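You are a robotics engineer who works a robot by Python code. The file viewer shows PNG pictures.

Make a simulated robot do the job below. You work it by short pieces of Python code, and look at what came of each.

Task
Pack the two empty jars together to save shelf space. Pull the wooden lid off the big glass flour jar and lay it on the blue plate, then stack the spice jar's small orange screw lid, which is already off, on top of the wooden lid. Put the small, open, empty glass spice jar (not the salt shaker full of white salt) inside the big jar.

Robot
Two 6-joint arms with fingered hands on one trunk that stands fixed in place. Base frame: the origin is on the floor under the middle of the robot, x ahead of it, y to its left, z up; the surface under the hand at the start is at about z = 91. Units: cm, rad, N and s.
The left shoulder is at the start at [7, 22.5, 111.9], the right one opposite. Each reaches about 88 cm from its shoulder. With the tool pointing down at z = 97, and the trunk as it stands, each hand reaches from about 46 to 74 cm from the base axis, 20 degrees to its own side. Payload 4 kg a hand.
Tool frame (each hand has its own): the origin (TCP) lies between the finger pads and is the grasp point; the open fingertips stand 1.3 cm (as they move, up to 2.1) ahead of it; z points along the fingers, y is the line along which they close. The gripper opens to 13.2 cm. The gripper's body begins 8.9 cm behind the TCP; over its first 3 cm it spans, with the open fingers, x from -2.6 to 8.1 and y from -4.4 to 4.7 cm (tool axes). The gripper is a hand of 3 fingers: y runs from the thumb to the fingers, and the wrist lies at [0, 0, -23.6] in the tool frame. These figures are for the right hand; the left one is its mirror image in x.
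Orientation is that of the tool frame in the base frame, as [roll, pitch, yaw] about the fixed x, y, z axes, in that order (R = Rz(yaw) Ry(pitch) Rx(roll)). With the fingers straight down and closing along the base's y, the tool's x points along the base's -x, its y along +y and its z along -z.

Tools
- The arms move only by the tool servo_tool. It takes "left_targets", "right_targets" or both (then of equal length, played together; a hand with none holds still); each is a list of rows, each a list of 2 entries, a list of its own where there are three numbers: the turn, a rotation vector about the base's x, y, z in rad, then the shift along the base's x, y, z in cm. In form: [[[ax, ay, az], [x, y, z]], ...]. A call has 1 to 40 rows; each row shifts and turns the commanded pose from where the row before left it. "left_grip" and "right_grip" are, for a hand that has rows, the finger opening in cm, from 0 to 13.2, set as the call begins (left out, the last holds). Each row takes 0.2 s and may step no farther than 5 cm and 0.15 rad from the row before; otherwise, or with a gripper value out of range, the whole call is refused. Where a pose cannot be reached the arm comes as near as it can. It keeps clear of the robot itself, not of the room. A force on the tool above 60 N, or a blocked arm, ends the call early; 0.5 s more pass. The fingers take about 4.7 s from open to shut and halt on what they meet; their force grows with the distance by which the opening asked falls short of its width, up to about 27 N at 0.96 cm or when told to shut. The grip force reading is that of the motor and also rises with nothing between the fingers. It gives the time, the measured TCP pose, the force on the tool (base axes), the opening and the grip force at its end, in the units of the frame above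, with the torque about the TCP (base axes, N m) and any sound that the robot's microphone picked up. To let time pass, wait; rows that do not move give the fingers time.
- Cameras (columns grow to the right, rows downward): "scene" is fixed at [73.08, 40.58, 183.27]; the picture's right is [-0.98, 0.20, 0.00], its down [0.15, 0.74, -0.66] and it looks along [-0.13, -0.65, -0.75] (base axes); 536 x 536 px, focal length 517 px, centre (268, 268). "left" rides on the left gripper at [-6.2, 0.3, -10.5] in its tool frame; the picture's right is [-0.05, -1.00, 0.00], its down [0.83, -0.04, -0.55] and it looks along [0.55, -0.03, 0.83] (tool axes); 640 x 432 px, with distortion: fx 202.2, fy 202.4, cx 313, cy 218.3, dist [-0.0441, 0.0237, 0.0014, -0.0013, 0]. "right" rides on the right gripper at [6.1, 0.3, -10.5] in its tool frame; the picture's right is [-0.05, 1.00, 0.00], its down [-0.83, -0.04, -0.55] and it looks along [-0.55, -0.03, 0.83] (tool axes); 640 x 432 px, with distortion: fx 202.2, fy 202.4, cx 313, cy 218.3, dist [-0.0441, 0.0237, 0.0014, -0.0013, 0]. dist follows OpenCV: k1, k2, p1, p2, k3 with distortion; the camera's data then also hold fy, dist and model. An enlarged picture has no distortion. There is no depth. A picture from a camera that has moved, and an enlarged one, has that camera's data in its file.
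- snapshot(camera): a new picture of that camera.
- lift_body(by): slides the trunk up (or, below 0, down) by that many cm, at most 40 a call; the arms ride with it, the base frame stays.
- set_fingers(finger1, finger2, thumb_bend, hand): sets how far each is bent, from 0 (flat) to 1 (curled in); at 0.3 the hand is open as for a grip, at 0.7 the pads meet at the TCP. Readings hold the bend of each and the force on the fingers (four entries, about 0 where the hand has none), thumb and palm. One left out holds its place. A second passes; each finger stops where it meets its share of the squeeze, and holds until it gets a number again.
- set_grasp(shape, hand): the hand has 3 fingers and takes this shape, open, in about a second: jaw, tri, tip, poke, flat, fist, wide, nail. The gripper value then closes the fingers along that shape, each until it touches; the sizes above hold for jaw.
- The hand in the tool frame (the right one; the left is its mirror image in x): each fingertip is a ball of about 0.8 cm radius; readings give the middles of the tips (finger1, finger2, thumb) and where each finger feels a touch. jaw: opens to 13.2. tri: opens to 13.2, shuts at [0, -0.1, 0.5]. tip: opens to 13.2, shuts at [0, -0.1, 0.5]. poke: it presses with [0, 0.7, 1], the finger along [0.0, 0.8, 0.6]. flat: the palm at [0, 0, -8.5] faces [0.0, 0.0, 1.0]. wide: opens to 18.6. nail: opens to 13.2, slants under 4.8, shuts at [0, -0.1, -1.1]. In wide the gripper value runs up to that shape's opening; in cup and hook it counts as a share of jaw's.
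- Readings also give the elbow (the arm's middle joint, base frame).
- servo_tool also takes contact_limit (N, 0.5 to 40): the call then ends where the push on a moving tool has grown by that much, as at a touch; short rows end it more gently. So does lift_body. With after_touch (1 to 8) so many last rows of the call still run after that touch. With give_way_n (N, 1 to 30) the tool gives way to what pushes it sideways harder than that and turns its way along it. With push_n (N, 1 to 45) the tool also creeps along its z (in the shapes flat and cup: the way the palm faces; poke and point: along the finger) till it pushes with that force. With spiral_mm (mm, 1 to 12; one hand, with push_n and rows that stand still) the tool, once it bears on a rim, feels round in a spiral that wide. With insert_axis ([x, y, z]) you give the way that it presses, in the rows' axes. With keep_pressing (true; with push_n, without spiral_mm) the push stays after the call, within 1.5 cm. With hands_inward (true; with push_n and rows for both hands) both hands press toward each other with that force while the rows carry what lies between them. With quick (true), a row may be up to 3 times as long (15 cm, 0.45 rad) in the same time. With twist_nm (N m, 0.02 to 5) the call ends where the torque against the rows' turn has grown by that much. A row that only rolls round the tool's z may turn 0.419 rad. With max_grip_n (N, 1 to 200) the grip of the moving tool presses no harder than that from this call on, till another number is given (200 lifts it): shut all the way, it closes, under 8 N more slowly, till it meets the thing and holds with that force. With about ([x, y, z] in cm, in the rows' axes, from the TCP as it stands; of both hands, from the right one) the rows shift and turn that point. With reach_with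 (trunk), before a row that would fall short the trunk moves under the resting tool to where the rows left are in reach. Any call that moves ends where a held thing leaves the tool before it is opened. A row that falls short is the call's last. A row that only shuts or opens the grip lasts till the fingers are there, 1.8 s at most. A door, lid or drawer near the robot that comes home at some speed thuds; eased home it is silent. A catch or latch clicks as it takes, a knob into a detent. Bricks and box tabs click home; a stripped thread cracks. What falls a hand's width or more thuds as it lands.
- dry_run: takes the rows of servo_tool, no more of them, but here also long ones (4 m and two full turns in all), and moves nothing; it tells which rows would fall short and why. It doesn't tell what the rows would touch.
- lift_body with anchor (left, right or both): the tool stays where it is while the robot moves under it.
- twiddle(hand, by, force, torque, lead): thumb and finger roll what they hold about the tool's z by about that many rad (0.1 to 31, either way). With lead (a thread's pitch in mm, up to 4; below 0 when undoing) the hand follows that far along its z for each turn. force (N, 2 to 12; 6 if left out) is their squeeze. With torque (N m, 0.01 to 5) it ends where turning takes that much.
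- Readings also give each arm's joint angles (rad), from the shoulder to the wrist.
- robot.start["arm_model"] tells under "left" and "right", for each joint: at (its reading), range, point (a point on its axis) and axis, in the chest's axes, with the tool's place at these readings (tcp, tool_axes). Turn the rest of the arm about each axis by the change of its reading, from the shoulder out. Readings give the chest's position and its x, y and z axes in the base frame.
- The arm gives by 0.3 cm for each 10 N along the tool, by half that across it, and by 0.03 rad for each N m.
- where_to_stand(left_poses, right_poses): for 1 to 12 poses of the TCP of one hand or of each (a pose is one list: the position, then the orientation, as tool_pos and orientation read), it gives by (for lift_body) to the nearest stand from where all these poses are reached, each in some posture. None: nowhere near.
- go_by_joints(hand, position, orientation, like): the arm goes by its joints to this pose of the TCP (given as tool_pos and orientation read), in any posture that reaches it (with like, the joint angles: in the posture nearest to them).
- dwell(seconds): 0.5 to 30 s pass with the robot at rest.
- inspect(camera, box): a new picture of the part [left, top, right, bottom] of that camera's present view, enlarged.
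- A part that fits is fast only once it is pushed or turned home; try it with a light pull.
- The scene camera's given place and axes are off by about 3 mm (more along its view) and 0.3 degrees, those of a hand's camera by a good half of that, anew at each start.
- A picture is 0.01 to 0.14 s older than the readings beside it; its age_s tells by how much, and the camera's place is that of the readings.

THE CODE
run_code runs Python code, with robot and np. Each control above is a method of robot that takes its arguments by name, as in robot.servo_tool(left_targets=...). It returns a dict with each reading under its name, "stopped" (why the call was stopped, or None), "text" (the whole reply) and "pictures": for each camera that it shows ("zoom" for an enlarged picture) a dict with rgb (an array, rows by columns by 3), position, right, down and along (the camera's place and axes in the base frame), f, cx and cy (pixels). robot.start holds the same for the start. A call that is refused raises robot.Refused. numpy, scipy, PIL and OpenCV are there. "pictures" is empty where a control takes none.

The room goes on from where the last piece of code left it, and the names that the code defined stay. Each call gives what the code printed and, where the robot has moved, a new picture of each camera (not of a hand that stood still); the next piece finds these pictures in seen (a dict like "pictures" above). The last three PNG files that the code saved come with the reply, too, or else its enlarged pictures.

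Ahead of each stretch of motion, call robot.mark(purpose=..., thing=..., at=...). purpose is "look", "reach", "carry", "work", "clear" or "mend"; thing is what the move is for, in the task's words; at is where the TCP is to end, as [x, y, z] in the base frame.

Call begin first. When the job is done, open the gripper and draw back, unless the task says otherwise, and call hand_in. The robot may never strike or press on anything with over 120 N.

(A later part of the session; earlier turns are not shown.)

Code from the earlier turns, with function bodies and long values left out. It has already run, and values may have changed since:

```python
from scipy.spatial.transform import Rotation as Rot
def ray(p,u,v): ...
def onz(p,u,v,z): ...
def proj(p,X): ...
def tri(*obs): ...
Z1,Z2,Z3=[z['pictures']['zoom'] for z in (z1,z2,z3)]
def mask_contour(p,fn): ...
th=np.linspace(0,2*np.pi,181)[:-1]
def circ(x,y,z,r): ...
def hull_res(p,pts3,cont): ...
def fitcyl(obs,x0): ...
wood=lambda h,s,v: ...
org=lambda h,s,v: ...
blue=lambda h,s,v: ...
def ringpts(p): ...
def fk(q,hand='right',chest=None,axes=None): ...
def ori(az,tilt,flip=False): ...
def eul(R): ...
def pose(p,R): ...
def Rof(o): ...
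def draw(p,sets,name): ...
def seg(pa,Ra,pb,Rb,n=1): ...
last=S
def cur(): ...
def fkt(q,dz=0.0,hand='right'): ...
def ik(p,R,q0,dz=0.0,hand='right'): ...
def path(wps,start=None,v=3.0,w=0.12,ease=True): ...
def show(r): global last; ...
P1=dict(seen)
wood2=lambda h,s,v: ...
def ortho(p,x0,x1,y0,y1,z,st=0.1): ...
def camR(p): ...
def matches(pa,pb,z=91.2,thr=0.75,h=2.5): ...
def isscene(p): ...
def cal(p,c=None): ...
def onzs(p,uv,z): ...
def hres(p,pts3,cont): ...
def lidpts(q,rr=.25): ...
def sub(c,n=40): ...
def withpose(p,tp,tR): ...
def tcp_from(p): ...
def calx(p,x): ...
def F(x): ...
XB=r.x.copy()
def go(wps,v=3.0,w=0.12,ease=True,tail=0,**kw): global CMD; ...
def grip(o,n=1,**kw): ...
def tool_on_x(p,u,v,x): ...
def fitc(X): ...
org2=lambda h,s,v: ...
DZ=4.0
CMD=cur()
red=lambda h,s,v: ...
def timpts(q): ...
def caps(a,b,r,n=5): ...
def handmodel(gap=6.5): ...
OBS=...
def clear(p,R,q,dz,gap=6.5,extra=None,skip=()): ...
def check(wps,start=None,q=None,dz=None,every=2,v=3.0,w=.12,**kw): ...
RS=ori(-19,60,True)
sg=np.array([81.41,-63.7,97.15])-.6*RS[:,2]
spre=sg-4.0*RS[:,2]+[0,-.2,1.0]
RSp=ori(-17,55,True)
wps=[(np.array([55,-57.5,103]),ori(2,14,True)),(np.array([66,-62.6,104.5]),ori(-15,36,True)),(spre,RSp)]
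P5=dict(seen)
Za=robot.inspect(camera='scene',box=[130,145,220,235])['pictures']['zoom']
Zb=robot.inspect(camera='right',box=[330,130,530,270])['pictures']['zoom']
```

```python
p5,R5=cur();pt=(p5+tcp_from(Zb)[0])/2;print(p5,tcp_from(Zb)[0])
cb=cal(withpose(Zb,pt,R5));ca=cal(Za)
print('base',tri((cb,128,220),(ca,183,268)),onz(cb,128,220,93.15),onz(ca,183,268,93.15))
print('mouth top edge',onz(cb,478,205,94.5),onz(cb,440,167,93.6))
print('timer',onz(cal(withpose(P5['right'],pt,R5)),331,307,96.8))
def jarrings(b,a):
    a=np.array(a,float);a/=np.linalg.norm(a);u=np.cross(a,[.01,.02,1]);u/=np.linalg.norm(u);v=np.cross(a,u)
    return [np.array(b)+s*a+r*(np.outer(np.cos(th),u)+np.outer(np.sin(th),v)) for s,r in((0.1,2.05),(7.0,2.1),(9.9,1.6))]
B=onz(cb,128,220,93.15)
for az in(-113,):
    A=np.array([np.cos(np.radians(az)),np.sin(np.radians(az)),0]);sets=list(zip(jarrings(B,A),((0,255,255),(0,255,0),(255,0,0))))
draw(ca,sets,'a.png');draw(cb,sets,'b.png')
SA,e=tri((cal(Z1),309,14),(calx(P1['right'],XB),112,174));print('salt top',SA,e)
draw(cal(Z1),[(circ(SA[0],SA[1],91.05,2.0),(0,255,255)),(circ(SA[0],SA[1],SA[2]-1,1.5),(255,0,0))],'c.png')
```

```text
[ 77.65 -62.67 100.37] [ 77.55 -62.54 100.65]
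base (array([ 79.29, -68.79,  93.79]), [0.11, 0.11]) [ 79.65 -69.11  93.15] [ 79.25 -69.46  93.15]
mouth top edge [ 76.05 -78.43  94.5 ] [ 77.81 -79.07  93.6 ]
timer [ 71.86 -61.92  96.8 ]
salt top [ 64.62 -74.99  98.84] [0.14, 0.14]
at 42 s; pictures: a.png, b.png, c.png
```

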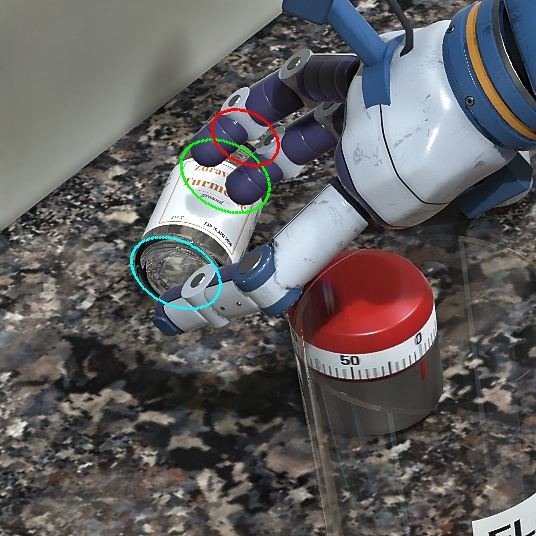

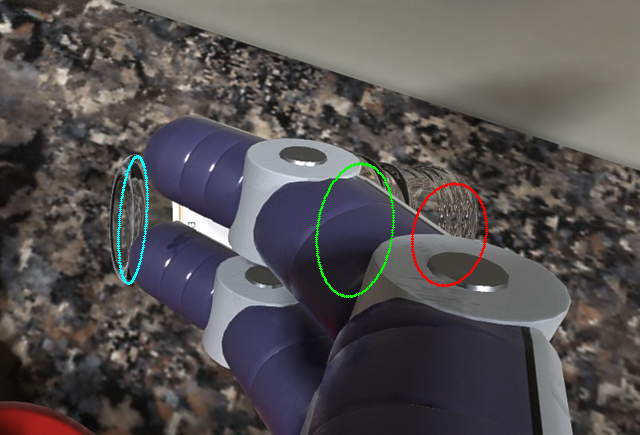

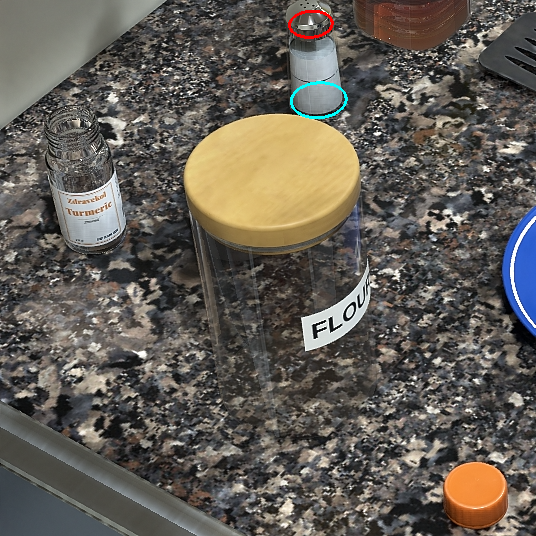

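```python
JB=np.array([79.45,-69.0,93.15]);JAZ=-109
def dirv(a): return np.array([np.cos(np.radians(a)),np.sin(np.radians(a)),0])
OBS['salt']=(64.7,-75.0,2.0,99.2)
FG={'flat':((3.6,-4.3),(3.95,-1.0),(4.2,1.4)),7.5:((5.5,-5.05),(5.4,-1.7),(4.6,.5))};TG={7.5:((-6,-5.15),(-5.15,-1.55),(-4.6,.4))}
HF,HT=FG['flat'],TG[7.5]
def handmodel(gap=None):
    s=[]
    for x,G in((1.2,HF),(-1.2,HF),(0,HT)):
        b=[x,3.1*np.sign(G[0][0]),-9.3];k,d,t=[[x,*a] for a in G]
        s+=caps(b,k,1.1)+caps(k,d,1.0)+caps(d,t,.85)
    for z in np.arange(-15,-8.8,1.0):
        for y in np.linspace(-4.3,4.3,7):
            for x in(-2.3,0,2.3): s.append(np.r_[x,y,z,.5])
    for z in(-11,-13,-15):
        for y in(-2,0,2): s.append(np.r_[-4.4,y,z,.5])
    s+=caps([3,0,-12],[7,.3,-11.5],1.8)+caps([0,0,-15],[0,0,-21],3.3)
    return np.array(s)
RZ90=Rot.from_euler('z',90,degrees=True).as_matrix()
def orv(az,t): return ori(az,t,True)@RZ90
A=dirv(JAZ);N=dirv(JAZ+90);UP=np.array([0,0,1.])
for dz in(-6,-9,-12):
  for az in(-33,-28):
    for t in(72,75,78):
        R=orv(az,t);tip=JB+3.4*A+.95*N+2.75*UP;p=tip-R@[0,4.2,1.4];q,e=ik(p,R,[1.9,.7,0,.6,0,-.25,-.4],dz)
        print(dz,az,t,p,q,round(e,2),{k:v for k,v in clear(p,R,q,dz).items() if v<8})
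```

```text
-6 -33 72 [ 79.21 -72.51 100.33] [ 1.93  0.65  0.    0.5  -0.35 -0.09 -3.  ] 0.38 {'big': 5.0, 'timer': 1.3, 'salt': 2.7}
-6 -33 75 [ 79.02 -72.38 100.32] [ 1.95  0.66  0.    0.56 -2.33 -0.   -1.04] 0.0 {'big': 6.1, 'timer': 0.8, 'salt': 2.1}
-6 -33 78 [ 78.83 -72.25 100.3 ] [ 1.95  0.68  0.    0.6  -0.37  0.09 -3.  ] 0.39 {'big': 5.9, 'timer': 0.3, 'salt': 1.6, 'stack': 7.5}
-6 -28 72 [ 79.21 -72.51 100.33] [ 1.86  0.68  0.    0.37 -2.6   0.21 -0.74] 0.0 {'big': 7.7, 'timer': 1.5, 'salt': 2.6, 'bottle': 7.3}
-6 -28 75 [ 79.01 -72.4  100.32] [ 1.93  0.69  0.    0.51 -1.97  0.12 -1.43] 0.0 {'timer': 1.0, 'salt': 2.0, 'bottle': 7.2}
-6 -28 78 [ 78.8  -72.29 100.3 ] [ 1.96  0.71  0.    0.6  -1.09  0.14 -2.32] 0.0 {'timer': 0.5, 'salt': 1.4, 'bottle': 7.2, 'stack': 7.5}
-9 -33 72 [ 79.21 -72.51 100.33] [ 1.97  0.65  0.    0.47 -0.37 -0.15 -3.  ] 0.48 {'big': 4.9, 'timer': 1.3, 'salt': 2.7}
-9 -33 75 [ 79.02 -72.38 100.32] [ 1.99  0.66  0.    0.53 -0.39 -0.06 -3.  ] 0.03 {'big': 5.4, 'timer': 0.8, 'salt': 2.1, 'stack': 7.8}
-9 -33 78 [ 78.83 -72.25 100.3 ] [ 2.02  0.67  0.    0.62 -2.86 -0.06 -0.55] 0.11 {'big': 5.5, 'timer': 0.3, 'salt': 1.6, 'stack': 7.1}
-9 -28 72 [ 79.21 -72.51 100.33] [ 1.85  0.67  0.    0.27 -2.78  0.3  -0.55] 0.0 {'big': 7.5, 'timer': 1.5, 'salt': 2.6, 'bottle': 7.3, 'stack': 6.1}
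-9 -28 75 [ 79.01 -72.4  100.32] [ 1.97  0.69  0.    0.48 -2.44  0.14 -0.97] 0.0 {'timer': 1.0, 'salt': 2.0, 'bottle': 7.2, 'stack': 7.6}
-9 -28 78 [ 78.8  -72.29 100.3 ] [ 2.01  0.7   0.    0.59 -1.49  0.1  -1.95] 0.0 {'timer': 0.5, 'salt': 1.4, 'bottle': 7.2, 'stack': 7.0}
-12 -33 72 [ 79.21 -72.51 100.33] [ 2.    0.64  0.    0.44 -0.38 -0.21 -3.  ] 0.68 {'big': 4.8, 'timer': 1.3, 'salt': 2.7, 'stack': 6.8}
-12 -33 75 [ 79.02 -72.38 100.32] [ 2.03  0.65  0.    0.5  -0.4  -0.12 -3.  ] 0.18 {'big': 5.2, 'timer': 0.8, 'salt': 2.1, 'stack': 6.9}
-12 -33 78 [ 78.83 -72.25 100.3 ] [ 2.06  0.66  0.    0.59 -1.45 -0.03 -1.98] 0.0 {'big': 6.4, 'timer': 0.3, 'salt': 1.6, 'stack': 6.4}
-12 -28 72 [ 79.21 -72.51 100.33] [ 1.87  0.66  0.    0.2  -2.86  0.36 -0.47] 0.27 {'big': 7.5, 'timer': 1.5, 'salt': 2.6, 'bottle': 7.3, 'stack': 4.0, 'plate': 5.6}
-12 -28 75 [ 79.01 -72.4  100.32] [ 1.98  0.68  0.    0.42 -2.75  0.2  -0.66] 0.0 {'big': 7.7, 'timer': 1.0, 'salt': 2.0, 'bottle': 7.2, 'stack': 6.0}
-12 -28 78 [ 78.8  -72.29 100.3 ] [ 2.05  0.69  0.    0.55 -2.17  0.1  -1.28] 0.0 {'timer': 0.5, 'salt': 1.4, 'bottle': 7.2, 'stack': 6.3}
at 42 s; pictures: none, as the robot has not moved
```

```python
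for ro in(90,70):
 for dz in(-3,-6,-9):
  for az in(-28,-24):
    for t in(76,79):
        R=ori(az,t,True)@Rot.from_euler('z',ro,degrees=True).as_matrix()
        ft=[0,4.2,1.4] if ro==90 else [-1.2,4.2,1.4]
        tip=JB+(2.7 if ro==90 else 2.0)*A+.8*N+2.8*UP;p=tip-R@ft;q,e=ik(p,R,[1.9,.7,0,.6,1.3,-.25,1.5],dz)
        print(ro,dz,az,t,p,q,round(e,2),{k:v for k,v in clear(p,R,q,dz).items() if v<6})
```

```text
90 -3 -28 76 [ 79.03 -71.65 100.36] [ 1.92  0.69  0.    0.6   2.11 -0.14  0.79] 0.0 {'timer': 0.7, 'salt': 1.9}
90 -3 -28 79 [ 78.82 -71.54 100.34] [ 1.93  0.7   0.    0.66  2.46 -0.22  0.41] 0.0 {'timer': 0.1, 'salt': 1.3}
90 -3 -24 76 [ 79.01 -71.67 100.36] [ 1.89  0.71  0.    0.55  1.67 -0.21  1.21] 0.0 {'timer': 0.8, 'salt': 1.9}
90 -3 -24 79 [ 78.8  -71.58 100.34] [ 1.9   0.72  0.    0.61  2.05 -0.26  0.81] 0.0 {'timer': 0.4, 'salt': 1.2}
90 -6 -28 76 [ 79.03 -71.65 100.36] [ 1.98  0.69  0.    0.61  1.79 -0.1   1.07] 0.0 {'timer': 0.7, 'salt': 1.9}
90 -6 -28 79 [ 78.82 -71.54 100.34] [ 2.    0.71  0.    0.67  2.39 -0.17  0.46] 0.0 {'timer': 0.1, 'salt': 1.3}
90 -6 -24 76 [ 79.01 -71.67 100.36] [ 1.95  0.71  0.    0.55  1.41 -0.19  1.44] 0.0 {'timer': 0.8, 'salt': 1.9}
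90 -6 -24 79 [ 78.8  -71.58 100.34] [ 1.97  0.73  0.    0.62  1.9  -0.22  0.93] 0.0 {'timer': 0.4, 'salt': 1.2}
90 -9 -28 76 [ 79.03 -71.65 100.36] [ 2.03  0.69  0.    0.59  1.14 -0.09  1.7 ] 0.0 {'timer': 0.7, 'salt': 1.9}
90 -9 -28 79 [ 78.82 -71.54 100.34] [ 2.05  0.7   0.    0.66  2.2  -0.12  0.62] 0.0 {'timer': 0.1, 'salt': 1.3}
90 -9 -24 76 [ 79.01 -71.67 100.36] [ 2.    0.71  0.    0.53  1.08 -0.19  1.75] 0.0 {'timer': 0.8, 'salt': 1.9}
90 -9 -24 79 [ 78.8  -71.58 100.34] [ 2.03  0.72  0.    0.61  1.65 -0.19  1.15] 0.0 {'timer': 0.4, 'salt': 1.2}
70 -3 -28 76 [ 79.43 -70.74 100.52] [ 1.94  0.68  0.    0.64  2.29 -0.13  0.25] 0.0 {'timer': 0.5, 'salt': 4.6}
70 -3 -28 79 [ 79.22 -70.62 100.49] [ 1.95  0.69  0.    0.7   2.57 -0.22 -0.05] 0.0 {'timer': 0.1, 'salt': 4.1}
70 -3 -24 76 [ 79.4  -70.75 100.52] [ 1.92  0.7   0.    0.59  1.79 -0.2   0.73] 0.0 {'timer': 0.9, 'salt': 3.8}
70 -3 -24 79 [ 79.18 -70.65 100.49] [ 1.93  0.71  0.    0.65  2.16 -0.25  0.35] 0.0 {'timer': 0.7, 'salt': 3.7}
70 -6 -28 76 [ 79.43 -70.74 100.52] [ 2.    0.68  0.    0.64  2.03 -0.09  0.48] 0.0 {'timer': 0.5, 'salt': 4.6}
70 -6 -28 79 [ 79.22 -70.62 100.49] [ 2.01  0.69  0.    0.7   2.52 -0.17 -0.03] 0.0 {'timer': 0.1, 'salt': 4.1}
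70 -6 -24 76 [ 79.4  -70.75 100.52] [ 1.98  0.7   0.    0.59  1.52 -0.17  0.97] 0.0 {'timer': 0.9, 'salt': 3.8}
70 -6 -24 79 [ 79.18 -70.65 100.49] [ 2.    0.72  0.    0.66  2.02 -0.21  0.45] 0.0 {'timer': 0.7, 'salt': 3.7}
70 -9 -28 76 [ 79.43 -70.74 100.52] [ 2.04  0.68  0.    0.62  1.29 -0.06  1.2 ] 0.0 {'timer': 0.5, 'salt': 4.6}
70 -9 -28 79 [ 79.22 -70.62 100.49] [ 2.07  0.69  0.    0.69  2.41 -0.12  0.06] 0.0 {'timer': 0.1, 'salt': 4.1}
70 -9 -24 76 [ 79.4  -70.75 100.52] [ 2.02  0.7   0.    0.57  1.14 -0.17  1.33] 0.0 {'timer': 0.9, 'salt': 3.8}
70 -9 -24 79 [ 79.18 -70.65 100.49] [ 2.05  0.71  0.    0.65  1.78 -0.17  0.67] 0.0 {'timer': 0.7, 'salt': 3.7}
at 42 s; pictures: none, as the robot has not moved
```

```python
RR=orv(-24,77);FT=np.array([0,4.2,1.4])
tip0=JB+2.8*A+.8*N+2.8*UP
robot.mark(purpose='mend',thing='spice jar',at=[float(x) for x in tip0-RR@FT])
show(robot.lift_body(by=-7,anchor='right'));DZ=last['chest position'][2]-111.92
show(robot.set_fingers(finger1=0,finger2=0,hand='right'));CMD=cur()
P6=robot.snapshot(camera='right')['pictures']['right'];L6=last
Zd=robot.inspect(camera='scene',box=[130,140,225,235])['pictures']['zoom']
RRp=orv(-23,73);rpre=tip0+[0,0,2.2]-1.5*N-RRp@FT
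wps=[(np.array([77.2,-66,102.6]),ori(-19,62,True)@Rot.from_euler('z',38,degrees=True).as_matrix()),(rpre,RRp)]
rows,q=check(wps,v=2,w=.1)
print(robot.dry_run(right_targets=rows+seg(rpre,RRp,tip0-RR@FT,RR,5))['text'])
```

```text
{'stopped': None, 'time': 43.3, 'right_tool_pos': [77.61, -62.7, 100.61], 'right_orientation': [3.137, -0.976, -0.294], 'right_contact_force': [-0.1, -0.3, 0.5], 'right_torque': [0.0, 0.05, -0.01], 'right_finger_gap': 7.52, 'right_grasp_force': 0.0, 'right_bend': [0.47, 0.47, 0.48], 'right_finger forces': [0.1, 0.0, 0.0, 0.1, 0.0, 0.0], 'right_fingertips': [[1.25, 4.64, 0.5], [-1.24, 4.54, 0.5], [-0.03, -4.61, 0.35]], 'right_joint angles': [2.215, 0.672, 0.0, 0.855, 0.023, -0.305, 1.087]}
   ['trunk travel left (down, up): [-62.2, 21.8]', 'chest position: [2.15, 0.02, 108.82]']
{'stopped': None, 'time': 44.6, 'right_tool_pos': [77.59, -62.54, 100.44], 'right_orientation': [3.139, -0.976, -0.293], 'right_contact_force': [-0.3, -0.6, 0.6], 'right_mean force': [0.23, 0.15, -0.12], 'right_torque': [0.04, 0.02, 0.0], 'right_finger_gap': 10.13, 'right_grasp_force': 0.1, 'right_bend': [0.33, 0.33, 0.43], 'right_finger forces': [0.1, 0.0, 0.0, 0.1, 0.1, 0.1], 'right_fingertips': [[1.14, 6.83, 0.16], [-1.16, 6.87, 0.22], [-0.03, -4.61, 0.35]], 'right_joint angles': [2.213, 0.672, 0.0, 0.857, 0.026, -0.305, 1.086]}
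   ['trunk travel left (down, up): [-62.2, 21.8]', 'chest position: [2.16, 0.03, 108.82]']
[ 77.57 -62.65 100.55] [ 2.21  0.67  0.    0.86  0.02 -0.3   1.11] 0.0 {'big': 2.6, 'timer': 2.4}
[ 77.43 -63.35 101.2 ] [ 2.23  0.68  0.    0.86  0.04 -0.28  1.24] 0.0 {'big': 3.0, 'timer': 2.6}
[ 77.29 -64.32 101.97] [ 2.23  0.7   0.    0.86  0.07 -0.25  1.39] 0.0 {'big': 3.7, 'timer': 2.9}
[ 77.21 -65.35 102.5 ] [ 2.23  0.71  0.    0.85  0.13 -0.23  1.51] 0.0 {'big': 4.8, 'timer': 3.0}
[ 77.2  -66.47 102.6 ] [ 2.21  0.72  0.    0.82  0.26 -0.23  1.58] 0.0 {'timer': 3.0}
[ 77.25 -67.59 102.6 ] [ 2.18  0.73  0.    0.78  0.42 -0.22  1.62] 0.0 {'timer': 3.0}
[ 77.35 -68.71 102.6 ] [ 2.15  0.74  0.    0.75  0.62 -0.21  1.63] 0.0 {'timer': 3.1}
[ 77.49 -69.82 102.59] [ 2.11  0.75  0.    0.72  0.87 -0.19  1.59] 0.0 {'timer': 3.2, 'salt': 4.8}
[ 77.68 -70.9  102.58] [ 2.06  0.75  0.    0.68  1.15 -0.19  1.52] 0.0 {'timer': 3.4, 'salt': 4.2}
[ 77.77 -71.38 102.58] [ 2.04  0.75  0.    0.66  1.28 -0.18  1.49] 0.0 {'timer': 3.5, 'salt': 4.1}
right hand would fall short: row 23 (row 23: the arm is stretched; short by 0.4 cm and 0.017 rad; no clear posture reaches the last pose from here; with reach_with the robot looks for a place from which the rows are in reach)
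right fingertips at the last pose, as now bent (base frame): [[77.1, -72.3, 93.6], [78.2, -70.2, 93.6], [80.2, -72.4, 104.8]]
at 45 s; pictures: scene, right, left, 128_zoom.png
```

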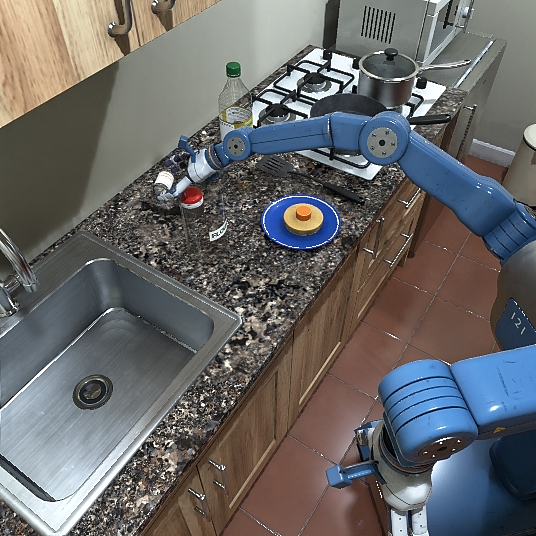

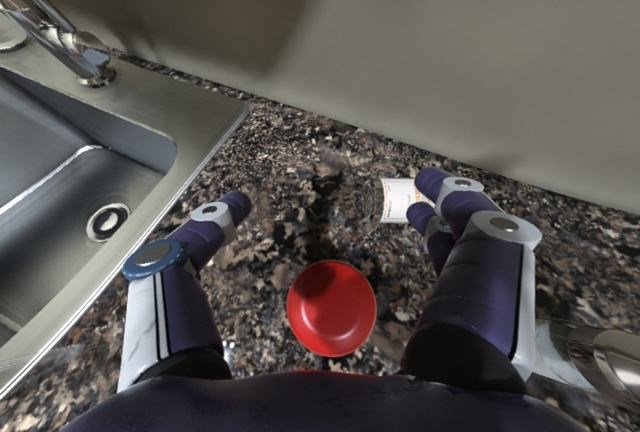

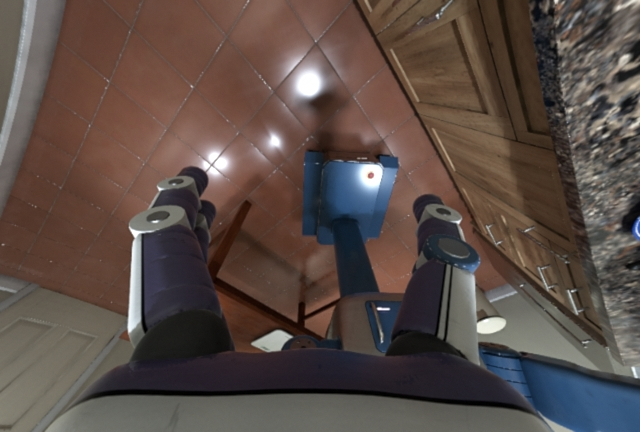

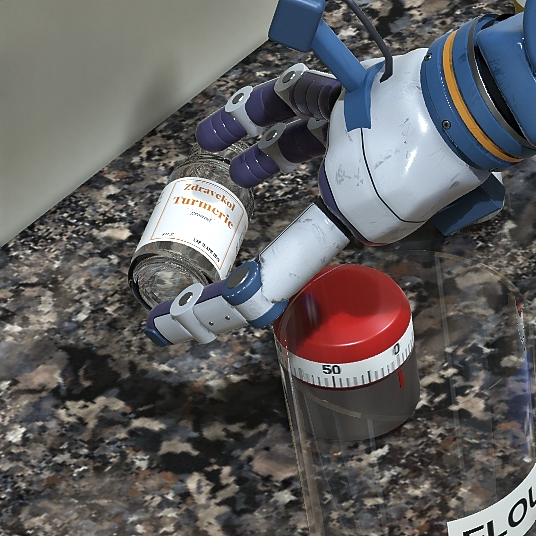

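```python
print(last['text'][-900:])
show(robot.dwell(seconds=0.5))
p6,R6=cur()
Ze=robot.inspect(camera='right',box=[330,130,530,270])['pictures']['zoom']
ce=cal(withpose(Ze,(p6+tcp_from(Ze)[0])/2,R6))
sets=list(zip(jarrings(JB,A),((0,255,255),(0,255,0),(255,0,0))))
draw(ce,sets,'a.png');draw(cal(Zd),sets,'b.png')
print([tool_on_x(P6,*a,b) for a,b in (((503,222),2.3),((462,184),2.15))])
```

```text
: [0.0, 0.0, 0.0, 0.1, 0.0, 0.0]
left_fingertips: [[-1.17, 7.45, 0.47], [1.13, 7.37, 0.5], [-0.06, -7.54, 0.34]]
left_joint angles: [2.813, 0.0, 0.0, 1.271, 0.0, -1.525, 1.571]
left_elbow: [20.18, 22.35, 138.31]
right_tool_pos: [77.59, -62.54, 100.44]
right_orientation: [3.139, -0.976, -0.293]
right_contact_force: [-0.3, -0.6, 0.6]
right_mean force: [0.23, 0.15, -0.12]
right_torque: [0.04, 0.02, 0.0]
right_finger_gap: 10.13
right_grasp_force: 0.1
right_shape: fingers
right_bend: [0.33, 0.33, 0.43]
right_finger forces: [0.1, 0.0, 0.0, 0.1, 0.1, 0.1]
right_fingertips: [[1.14, 6.83, 0.16], [-1.16, 6.87, 0.22], [-0.03, -4.61, 0.35]]
right_joint angles: [2.213, 0.672, 0.0, 0.857, 0.026, -0.305, 1.086]
right_elbow: [29.16, -42.46, 121.59]
trunk travel left (down, up): [-62.2, 21.8]
chest position: [2.16, 0.03, 108.82]
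chest axes: [[0.9998, 0.0, -0.0192], [0.0, 1.0, 0.0], [0.0192, 0.0, 0.9998]]
{'stopped': None, 'time': 45.1, 'right_tool_pos': [77.59, -62.54, 100.44], 'right_orientation': [3.14, -0.976, -0.293], 'right_contact_force': [-0.5, 0.0, -0.6], 'right_mean force': [0.41, 0.17, -0.03], 'right_torque': [0.01, -0.02, -0.02], 'right_finger_gap': 11.28, 'right_grasp_force': 0.0, 'right_bend': [0.25, 0.24, 0.41], 'right_finger forces': [0.1, 0.1, 0.0, 0.0, 0.0, 0.0], 'right_fingertips': [[1.16, 7.94, -0.14], [-1.25, 8.02, -0.11], [0.03, -4.65, 0.37]], 'right_joint angles': [2.213, 0.672, 0.0, 0.857, 0.026, -0.305, 1.086]}
   ['trunk travel left (down, up): [-62.2, 21.8]', 'chest position: [2.16, 0.03, 108.82]']
[array([ 2.3 ,  6.15, -5.43]), array([ 2.15,  6.86, -2.3 ])]
at 45 s; pictures: scene, right, a.png, b.png
```

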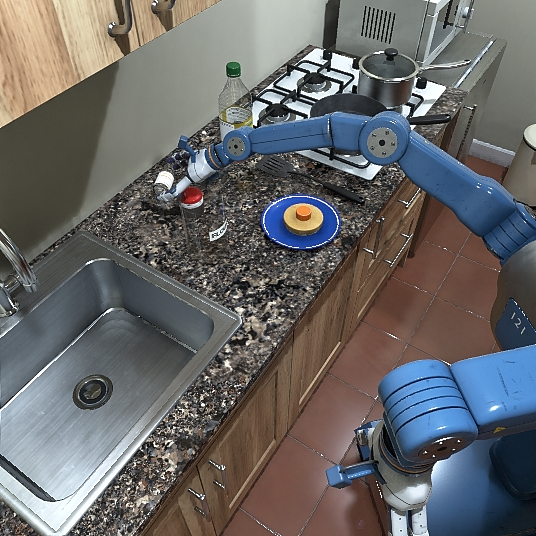

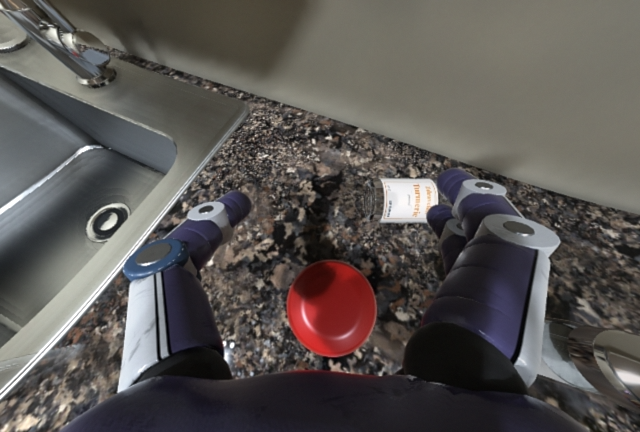

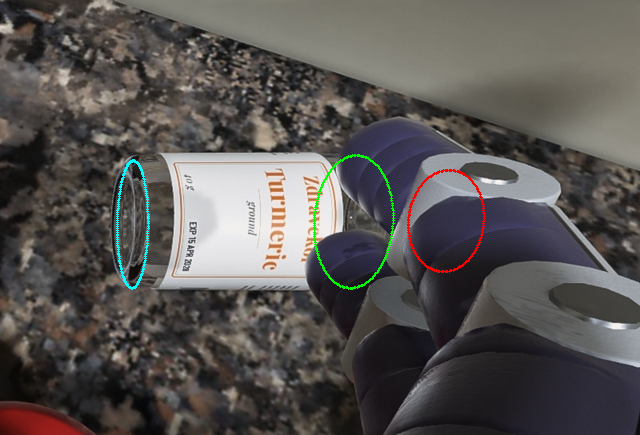

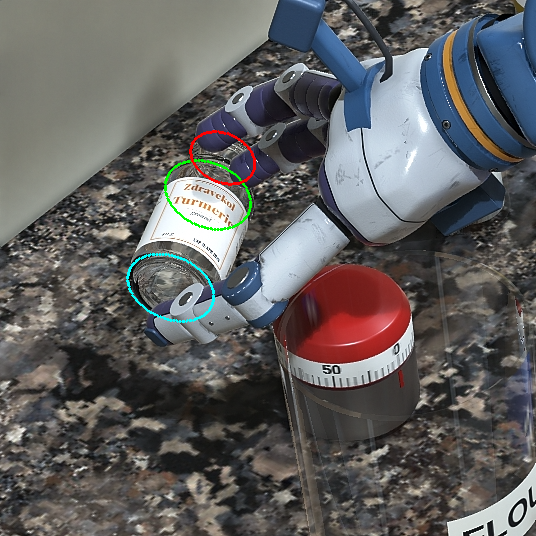

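```python
show(robot.set_grasp(shape='flat',hand='right'))
Zd=robot.inspect(camera='scene',box=[130,140,225,235])['pictures']['zoom']
```

```text
{'stopped': None, 'time': 46.0, 'right_tool_pos': [77.59, -62.54, 100.43], 'right_orientation': [3.14, -0.976, -0.293], 'right_contact_force': [0.6, -0.1, -0.5], 'right_torque': [0.0, -0.01, 0.02], 'right_finger_gap': 0.0, 'right_grasp_force': 0.0, 'right_bend': [0.55, 0.54, 0.16], 'right_finger forces': [0.0, 0.1, 0.0, 0.0, 0.0, 0.0], 'right_fingertips': [[1.18, 2.6, 1.67], [-1.18, 2.68, 1.65], [-0.01, 2.46, 0.13]], 'right_joint angles': [2.213, 0.672, 0.0, 0.857, 0.026, -0.305, 1.084]}
   ['trunk travel left (down, up): [-62.2, 21.8]', 'chest position: [2.16, 0.03, 108.82]']
at 46 s; pictures: scene, right, 135_zoom.png
```

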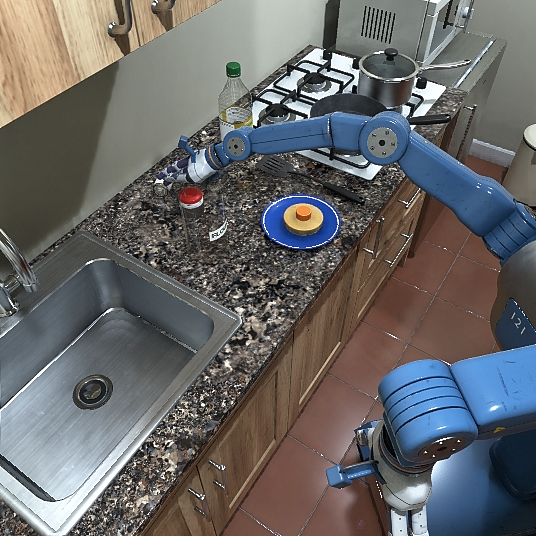

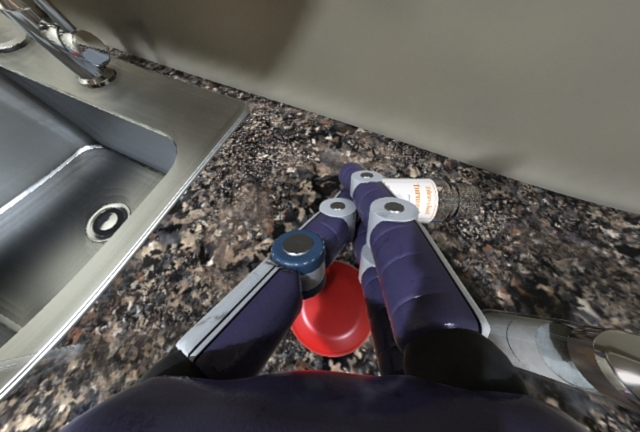

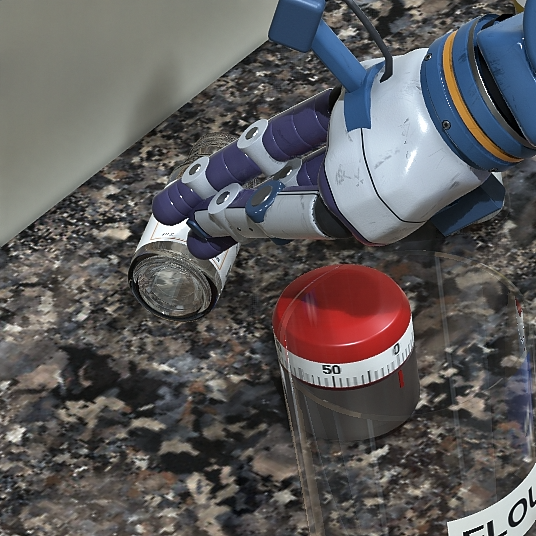

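```python
P7=dict(seen)
print([tool_on_x(P7['right'],*a,b) for a,b in (((297,243),1.1),((338,206),.85),((393,207),2.3),((366,175),2.15))])
FG['flat']=((3.1,-4.4),(2.85,-1.0),(2.62,1.66));TG['flat']=((-.4,-4.9),(1.5,-1.6),(2.46,.13))
FG['open']=((5.67,-5.04),(6.82,-1.84),(7.4,.5));TG['open']=((-5.87,-4.8),(-7.3,-1.5),(-7.45,.4))
def jarclear(p,R):
    H=handmodel();X=p+H[:,:3]@R.T-JB;s=X@A;rad=np.linalg.norm(X-np.outer(s,A),axis=1)
    return float((np.hypot(np.maximum(rad-2.1,0),np.maximum(np.maximum(-s,s-9.9),0))-H[:,3]).min())
def orr(az,t,ro): return ori(az,t,True)@Rot.from_euler('z',ro,degrees=True).as_matrix()
res=[]
for shp,ts in(('flat',(68,70,72,74,76)),('open',(78,81,84,87))):
  HF,HT=FG[shp],TG[shp]
  for ro in(45,60,75,90):
    ft=[-1.2,*HF[2]]
    for s in(1.5,3,4.5):
      for az in(-36,-32,-28,-24,-20,-16):
        for t in ts:
            R=orr(az,t,ro);tip=JB+s*A+.5*N+2.88*UP;p=tip-R@ft
            wd=np.linalg.norm(p-23.6*R[:,2]-np.array([9.05,-22.5,108.75]))
            if not 62.2<wd<63.0: continue
            q,e=ik(p,R,[1.9,.7,0,.6,1.3,-.25,1.0],DZ);c=clear(p,R,q,DZ)
            if e<.01 and min(c.values())>=.6 and q[5]<-.12: print(shp,ro,s,az,t,q,round(wd,1),{k:v for k,v in c.items() if v<4},round(jarclear(p,R),2))
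```

```text
1.52 -0.28  0.52] 63.0 {'timer': 1.5, 'salt': 2.1} -0.03
flat 45 3 -20 76 [ 1.92  0.74  0.    0.63  1.73 -0.29  0.3 ] 62.7 {'timer': 1.1, 'salt': 1.8} -0.03
flat 45 4.5 -28 74 [ 1.93  0.71  0.    0.62  1.95 -0.13  0.14] 62.8 {'timer': 1.0, 'salt': 2.1} -0.03
flat 45 4.5 -28 76 [ 1.93  0.72  0.    0.66  2.27 -0.17 -0.19] 62.5 {'timer': 1.0, 'salt': 1.9} -0.03
flat 45 4.5 -24 76 [ 1.91  0.74  0.    0.62  1.85 -0.23  0.21] 62.8 {'timer': 1.3, 'salt': 1.3} -0.03
flat 60 1.5 -24 70 [ 1.94  0.7   0.    0.6   1.1  -0.17  1.22] 62.9 {'timer': 1.2, 'salt': 3.9} -0.03
flat 60 1.5 -24 72 [ 1.96  0.71  0.    0.65  1.53 -0.16  0.78] 62.6 {'timer': 1.1, 'salt': 3.8} -0.03
flat 60 1.5 -24 74 [ 1.97  0.71  0.    0.69  1.9  -0.18  0.4 ] 62.3 {'timer': 0.8, 'salt': 3.7} -0.03
flat 60 1.5 -20 74 [ 1.94  0.73  0.    0.63  1.58 -0.26  0.71] 62.7 {'timer': 0.8, 'salt': 2.9} -0.03
flat 60 3 -28 74 [ 1.95  0.71  0.    0.67  2.15 -0.13  0.19] 62.4 {'timer': 0.8, 'salt': 3.0} -0.03
flat 60 3 -24 74 [ 1.93  0.73  0.    0.62  1.68 -0.2   0.64] 62.8 {'timer': 0.9, 'salt': 2.2} -0.03
flat 60 3 -24 76 [ 1.94  0.73  0.    0.66  1.95 -0.23  0.36] 62.5 {'timer': 0.6, 'salt': 2.2} -0.03
flat 60 4.5 -28 74 [ 1.92  0.72  0.    0.6   1.8  -0.14  0.55] 62.9 {'timer': 1.1, 'salt': 1.5} -0.03
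flat 60 4.5 -28 76 [ 1.92  0.73  0.    0.64  2.16 -0.17  0.19] 62.7 {'timer': 0.8, 'salt': 1.5} -0.03
flat 75 1.5 -24 72 [ 1.95  0.71  0.    0.62  1.45 -0.17  1.13] 62.8 {'timer': 0.6, 'salt': 3.3} -0.03
flat 75 1.5 -24 74 [ 1.96  0.72  0.    0.67  1.81 -0.19  0.76] 62.5 {'timer': 0.6, 'salt': 2.9} -0.03
flat 75 1.5 -20 74 [ 1.92  0.74  0.    0.59  1.51 -0.28  1.05] 63.0 {'timer': 1.3, 'salt': 2.8} -0.03
flat 75 1.5 -20 76 [ 1.92  0.74  0.    0.63  1.73 -0.29  0.83] 62.7 {'timer': 1.2, 'salt': 2.4} -0.03
flat 75 3 -28 74 [ 1.95  0.72  0.    0.65  2.03 -0.13  0.57] 62.6 {'timer': 1.3, 'salt': 2.8} -0.03
flat 75 3 -28 76 [ 1.95  0.72  0.    0.69  2.32 -0.18  0.27] 62.3 {'timer': 1.2, 'salt': 2.4} -0.03
flat 75 3 -24 74 [ 1.92  0.74  0.    0.59  1.6  -0.21  0.99] 63.0 {'timer': 1.6, 'salt': 2.2} -0.03
flat 75 3 -24 76 [ 1.92  0.74  0.    0.63  1.87 -0.23  0.7 ] 62.7 {'timer': 1.2, 'salt': 2.2} -0.03
flat 75 4.5 -32 76 [ 1.93  0.71  0.    0.66  2.67 -0.14 -0.05] 62.5 {'timer': 1.2, 'salt': 2.3} -0.03
flat 75 4.5 -28 76 [ 1.91  0.74  0.    0.62  2.06 -0.18  0.55] 62.8 {'timer': 1.4, 'salt': 1.5} -0.03
flat 90 3 -28 72 [ 1.93  0.72  0.    0.6   1.46 -0.12  1.41] 63.0 {'timer': 0.9, 'salt': 1.3} -0.07
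flat 90 3 -28 74 [ 1.94  0.73  0.    0.64  1.96 -0.14  0.9 ] 62.7 {'timer': 0.8, 'salt': 0.9} -0.07
open 45 1.5 -28 78 [ 1.94  0.6   0.    0.64  2.83 -0.14 -0.68] 62.6 {'big': 1.3, 'timer': 1.6} -0.03
open 45 1.5 -24 78 [ 1.95  0.63  0.    0.66  2.29 -0.17 -0.19] 62.5 {'big': 3.2, 'timer': 1.7} -0.03
open 45 1.5 -20 78 [ 1.96  0.66  0.    0.65  1.94 -0.23  0.13] 62.6 {'timer': 1.7} -0.03
open 45 1.5 -16 78 [ 1.95  0.68  0.    0.62  1.71 -0.31  0.34] 62.8 {'timer': 1.7} -0.03
open 45 1.5 -16 81 [ 1.96  0.7   0.    0.69  1.96 -0.35  0.06] 62.3 {'timer': 1.2} -0.03
open 45 3 -28 81 [ 1.93  0.63  0.    0.66  2.77 -0.22 -0.63] 62.5 {'big': 2.9, 'timer': 1.2} -0.03
open 45 3 -24 78 [ 1.92  0.65  0.    0.6   2.05 -0.17  0.06] 62.9 {'timer': 1.8} -0.03
open 45 3 -24 81 [ 1.94  0.66  0.    0.67  2.39 -0.25 -0.3 ] 62.5 {'timer': 1.3} -0.03
open 45 3 -20 81 [ 1.94  0.69  0.    0.66  2.08 -0.3  -0.02] 62.5 {'timer': 1.5} -0.03
open 45 3 -16 81 [ 1.93  0.71  0.    0.62  1.85 -0.37  0.19] 62.8 {'timer': 1.7} -0.03
open 45 3 -16 84 [ 1.94  0.72  0.    0.67  2.04 -0.42 -0.01] 62.4 {'timer': 1.1} -0.03
open 45 4.5 -28 81 [ 1.9   0.65  0.    0.6   2.59 -0.2  -0.45] 62.9 {'timer': 1.7} -0.03
open 45 4.5 -28 84 [ 1.91  0.66  0.    0.66  2.72 -0.29 -0.59] 62.5 {'timer': 1.1} -0.03
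open 45 4.5 -24 81 [ 1.91  0.68  0.    0.61  2.22 -0.24 -0.12] 62.9 {'timer': 1.7} -0.03
open 45 4.5 -24 84 [ 1.92  0.69  0.    0.66  2.42 -0.32 -0.33] 62.5 {'timer': 1.1} -0.03
open 45 4.5 -20 84 [ 1.92  0.71  0.    0.64  2.16 -0.37 -0.09] 62.6 {'timer': 1.1} -0.03
open 45 4.5 -16 84 [ 1.9   0.73  0.    0.6   1.95 -0.43  0.11] 62.9 {'timer': 1.1, 'salt': 3.7} -0.03
open 45 4.5 -16 87 [ 1.9   0.74  0.    0.64  2.1  -0.49 -0.04] 62.7 {'timer': 0.6, 'salt': 3.2} -0.03
open 60 1.5 -28 81 [ 1.96  0.64  0.    0.67  2.76 -0.21 -0.38] 62.4 {'big': 3.1, 'timer': 1.8} -0.03
open 60 1.5 -24 81 [ 1.96  0.67  0.    0.67  2.34 -0.23  0.  ] 62.5 {'timer': 1.9} -0.03
open 60 1.5 -20 81 [ 1.95  0.69  0.    0.64  2.01 -0.29  0.31] 62.7 {'timer': 1.9} -0.03
open 60 1.5 -20 84 [ 1.96  0.7   0.    0.7   2.23 -0.35  0.08] 62.2 {'timer': 1.4} -0.03
open 60 1.5 -16 84 [ 1.94  0.72  0.    0.65  1.98 -0.41  0.31] 62.6 {'timer': 1.5} -0.03
open 60 1.5 -16 87 [ 1.95  0.73  0.    0.69  2.14 -0.47  0.15] 62.3 {'timer': 1.1} -0.03
open 60 3 -28 81 [ 1.93  0.66  0.    0.62  2.57 -0.19 -0.19] 62.8 {'timer': 2.0} -0.03
open 60 3 -28 84 [ 1.95  0.67  0.    0.68  2.71 -0.29 -0.34] 62.3 {'timer': 1.5} -0.03
open 60 3 -24 81 [ 1.93  0.68  0.    0.6   2.16 -0.23  0.2 ] 62.9 {'timer': 2.1} -0.03
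open 60 3 -24 84 [ 1.95  0.69  0.    0.67  2.39 -0.31 -0.05] 62.5 {'timer': 1.6} -0.03
open 60 3 -20 84 [ 1.93  0.71  0.    0.63  2.11 -0.35  0.21] 62.7 {'timer': 1.9} -0.03
open 60 3 -20 87 [ 1.94  0.72  0.    0.68  2.27 -0.42  0.05] 62.4 {'timer': 1.6} -0.03
open 60 3 -16 87 [ 1.91  0.74  0.    0.62  2.05 -0.47  0.26] 62.8 {'timer': 2.0, 'salt': 3.4} -0.03
open 60 4.5 -28 84 [ 1.92  0.68  0.    0.62  2.58 -0.27 -0.2 ] 62.8 {'timer': 2.0} -0.03
open 60 4.5 -28 87 [ 1.92  0.69  0.    0.67  2.68 -0.36 -0.31] 62.4 {'timer': 1.6} -0.03
open 60 4.5 -24 84 [ 1.91  0.71  0.    0.6   2.25 -0.3   0.1 ] 62.9 {'timer': 2.5, 'salt': 3.9} -0.03
open 60 4.5 -24 87 [ 1.92  0.72  0.    0.65  2.41 -0.38 -0.06] 62.6 {'timer': 2.0, 'salt': 3.5} -0.03
open 60 4.5 -20 87 [ 1.9   0.74  0.    0.61  2.17 -0.42  0.17] 62.9 {'timer': 2.0, 'salt': 2.8} -0.03
open 75 1.5 -28 81 [ 1.95  0.67  0.    0.63  2.56 -0.19  0.07] 62.7 {'timer': 2.3} -0.03
open 75 1.5 -24 81 [ 1.94  0.69  0.    0.6   2.11 -0.23  0.5 ] 62.9 {'timer': 2.5} -0.03
open 75 1.5 -24 84 [ 1.96  0.7   0.    0.67  2.36 -0.31  0.23] 62.4 {'timer': 2.0} -0.03
open 75 1.5 -20 84 [ 1.93  0.72  0.    0.61  2.06 -0.35  0.53] 62.8 {'timer': 2.1} -0.03
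open 75 1.5 -20 87 [ 1.94  0.73  0.    0.67  2.23 -0.42  0.34] 62.5 {'timer': 1.6} -0.03
open 75 3 -28 84 [ 1.94  0.69  0.    0.64  2.57 -0.27  0.06] 62.7 {'timer': 2.2} -0.03
open 75 3 -28 87 [ 1.95  0.7   0.    0.7   2.67 -0.36 -0.05] 62.2 {'timer': 1.7} -0.03
open 75 3 -24 84 [ 1.92  0.71  0.    0.6   2.22 -0.3   0.39] 62.9 {'timer': 2.4, 'salt': 3.9} -0.03
open 75 3 -24 87 [ 1.93  0.72  0.    0.66  2.39 -0.38  0.21] 62.5 {'timer': 2.0, 'salt': 3.7} -0.03
open 75 3 -20 87 [ 1.9   0.74  0.    0.59  2.13 -0.42  0.47] 63.0 {'timer': 2.4, 'salt': 2.9} -0.03
open 75 4.5 -32 84 [ 1.91  0.68  0.    0.59  2.81 -0.23 -0.15] 63.0 {'timer': 2.5} -0.03
open 75 4.5 -32 87 [ 1.92  0.69  0.    0.66  2.86 -0.33 -0.21] 62.6 {'timer': 2.0, 'salt': 3.8} -0.03
open 75 4.5 -28 87 [ 1.91  0.72  0.    0.63  2.56 -0.34  0.07] 62.7 {'timer': 2.5, 'salt': 3.0} -0.03
open 90 1.5 -28 81 [ 1.93  0.69  0.    0.59  2.34 -0.19  0.55] 63.0 {'timer': 2.6} -0.07
open 90 1.5 -28 84 [ 1.95  0.7   0.    0.66  2.56 -0.28  0.31] 62.5 {'timer': 2.3, 'salt': 3.4} -0.07
open 90 1.5 -24 84 [ 1.92  0.72  0.    0.6   2.2  -0.3   0.67] 62.9 {'timer': 2.5, 'salt': 3.3} -0.06
open 90 1.5 -24 87 [ 1.93  0.73  0.    0.66  2.37 -0.38  0.49] 62.5 {'timer': 2.0, 'salt': 2.7} -0.06
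open 90 3 -32 84 [ 1.94  0.7   0.    0.64  2.81 -0.25  0.09] 62.7 {'timer': 2.6, 'salt': 3.3} -0.07
open 90 3 -32 87 [ 1.95  0.71  0.    0.69  2.85 -0.35  0.04] 62.3 {'timer': 2.1, 'salt': 2.8} -0.07
open 90 3 -28 84 [ 1.91  0.72  0.    0.59  2.4  -0.26  0.49] 63.0 {'timer': 2.8, 'salt': 3.3} -0.07
open 90 3 -28 87 [ 1.93  0.73  0.    0.65  2.55 -0.35  0.33] 62.6 {'timer': 2.3, 'salt': 2.7} -0.07
open 90 4.5 -32 87 [ 1.91  0.72  0.    0.63  2.75 -0.32  0.15] 62.8 {'timer': 2.7, 'salt': 2.7} -0.07
at 46 s; pictures: none, as the robot has not moved
```

```python
HF,HT=FG['flat'],TG['flat'];FT=np.array([-1.2,2.65,1.66]);CMD=cur()
RR=orr(-25,74.5,76);tip0=JB+3.0*A+.5*N+2.88*UP
RRp=orr(-23,72.5,76);rpre=tip0+[0,0,1.8]-.9*N-RRp@FT
wps=[(np.array([77.2,-66.5,102.2]),orr(-19,62,32)),(rpre,RRp)]
rows,q=check(wps,v=1.5,w=.07,every=4)
d=robot.dry_run(right_targets=rows);print(d['text']);print(robot.dry_run(right_targets=rows+seg(rpre,RRp,tip0-RR@FT,RR,5))['text'])
if 'every row' in d['text']:
    go(wps,v=1.5,w=.07,tail=1)
    Zd=robot.inspect(camera='scene',box=[135,130,235,230])['pictures']['zoom']
```

```text
[ 77.57 -62.65 100.51] [ 2.21  0.67  0.    0.85  0.03 -0.3   1.1 ] 0.0 {'big': 2.7, 'timer': 2.2}
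[ 77.36 -64.24 101.52] [ 2.22  0.69  0.    0.84  0.08 -0.27  1.26] 0.0 {'big': 3.6, 'timer': 2.8}
[ 77.21 -66.1  102.18] [ 2.2   0.72  0.    0.81  0.21 -0.25  1.39] 0.0 {'timer': 3.4}
[ 77.2  -68.01 102.17] [ 2.16  0.73  0.    0.76  0.44 -0.23  1.44] 0.0 {'timer': 3.7}
[ 77.21 -69.83 101.91] [ 2.11  0.75  0.    0.72  0.77 -0.21  1.39] 0.0 {'timer': 3.7, 'salt': 4.4}
[ 77.22 -71.54 101.26] [ 2.04  0.76  0.    0.68  1.24 -0.2   1.22] 0.0 {'timer': 3.2, 'salt': 2.6}
[ 77.23 -71.91 101.06] [ 2.02  0.76  0.    0.67  1.35 -0.2   1.17] 0.0 {'timer': 3.0, 'salt': 2.3}
every row is in reach
right fingertips at the last pose, as now bent (base frame): [[77.2, -74.0, 98.4], [77.9, -71.8, 97.8], [76.3, -72.2, 98.8]]
every row is in reach
right fingertips at the last pose, as now bent (base frame): [[78.0, -74.2, 96.6], [78.8, -72.0, 96.0], [77.1, -72.4, 97.0]]
{'stopped': None, 'time': 51.4, 'right_tool_pos': [77.31, -72.23, 101.13], 'right_orientation': [-1.923, -0.231, -1.889], 'right_contact_force': [0.1, 1.4, -0.6], 'right_torque': [-0.02, 0.01, 0.03], 'right_finger_gap': 0.0, 'right_grasp_force': 0.1, 'right_bend': [0.58, 0.55, 0.88], 'right_finger forces': [0.0, 0.0, 0.1, 0.0, 0.0, 0.0], 'right_fingertips': [[1.19, 2.14, 1.53], [-1.18, 2.56, 1.59], [-0.01, 2.14, -0.19]], 'right_joint angles': [1.993, 0.749, 0.0, 0.599, 0.99, -0.22, 1.555]}
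   ["right joints allow a turn about the tool's z of: [1.222, -4.712]", 'trunk travel left (down, up): [-62.2, 21.8]', 'chest position: [2.16, 0.02, 108.82]']
   cmd [ 77.23 -71.91 101.06] [-1.885, -0.233, -1.897]
at 51 s; pictures: scene, right, 140_zoom.png
```

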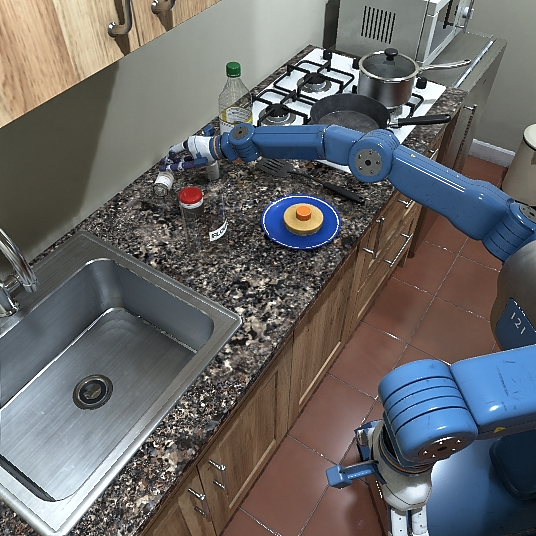

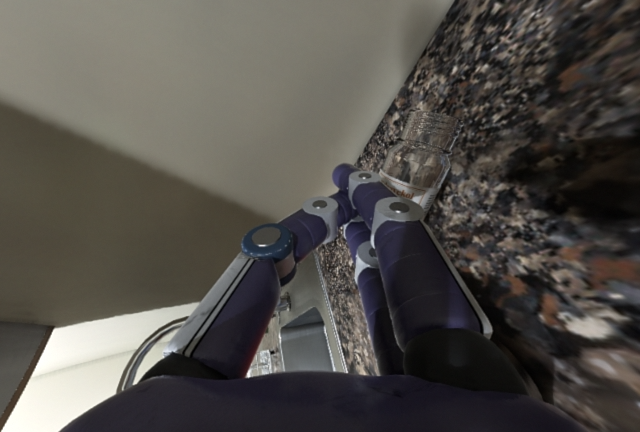

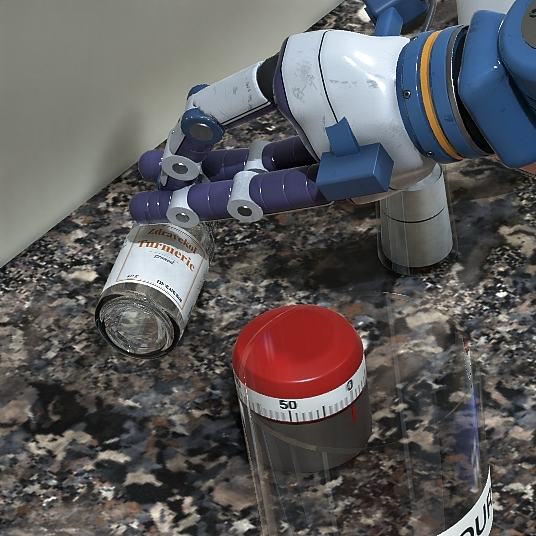

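```python
P8=dict(seen);p8,R8=cur();c8=cal(withpose(P8['right'],p8,R8))
for u,v in((2,322),(52,327)):
    o,d=ray(c8,u,v);print('cabinet underside',o+d*(164.0-(o[0]-o[1]))/(d[0]-d[1]))
print([tool_on_x(P8['right'],*a,b) for a,b in (((265,237),1.1),((319,204),.85),((398,206),2.3),((364,175),2.15))])
def tipsw():
    p,R=cur();return p+np.array(last['right_fingertips'])@R.T
def rel(X): X=np.atleast_2d(X)-JB;return np.c_[X@A,X@N,X[:,2]]
print(rel(tipsw()))
FT=np.array([-1.2,2.56,1.6])
robot.mark(purpose='mend',thing='spice jar',at=[float(x) for x in tip0-RR@FT])
go([(tip0+[0,0,.7]-RR@FT,RR),(tip0-[0,0,.6]-RR@FT,RR)],v=.2,w=.02,ease=False,contact_limit=1.5)
print(rel(tipsw()))
Zd=robot.inspect(camera='scene',box=[135,130,235,230])['pictures']['zoom']
```

```text
cabinet underside [120.13 -43.87 145.57]
cabinet underside [128.68 -35.32 145.97]
[array([ 1.1 , -1.78, -4.18]), array([ 0.85,  0.45, -1.28]), array([ 2.3 ,  3.29, -4.21]), array([ 2.15,  2.8 , -0.79])]
[[ 5.48 -0.25  5.78]
 [ 3.27 -0.37  4.84]
 [ 4.2  -1.88  6.09]]
{'stopped': "stopped in row 15 (right hand): the force on the tool changed by as much as was asked; the commanded pose now lies on the row's line, as far along as the tool got", 'time': 55.2, 'right_tool_pos': [77.97, -72.51, 98.69], 'right_orientation': [-1.896, -0.228, -1.933], 'right_contact_force': [0.0, 0.9, 0.6], 'right_torque': [0.04, 0.0, 0.02], 'right_finger_gap': 0.0, 'right_grasp_force': 0.1, 'right_bend': [0.57, 0.57, 0.96], 'right_finger forces': [0.1, 0.0, 0.0, 0.0, 0.1, 0.1], 'right_fingertips': [[1.23, 2.06, 1.53], [-1.14, 1.98, 1.66], [-0.08, 1.77, -0.05]], 'right_joint angles': [1.88, 0.723, 0.0, 0.531, 1.283, -0.194, 1.356]}
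   ["right joints allow a turn about the tool's z of: [1.396, -4.887]", 'trunk travel left (down, up): [-62.2, 21.8]', 'chest position: [2.17, 0.02, 108.82]', "stopped in row 15 (right hand): the force on the tool changed by as much as was asked; the commanded pose now lies on the row's line, as far along as the tool got"]
   cmd [ 77.97 -72.51  98.69] [-1.896, -0.228, -1.933]
[[ 5.57  0.48  3.44]
 [ 3.26  0.7   2.94]
 [ 4.08 -0.88  3.9 ]]
at 55 s; pictures: scene, right, 143_zoom.png
```

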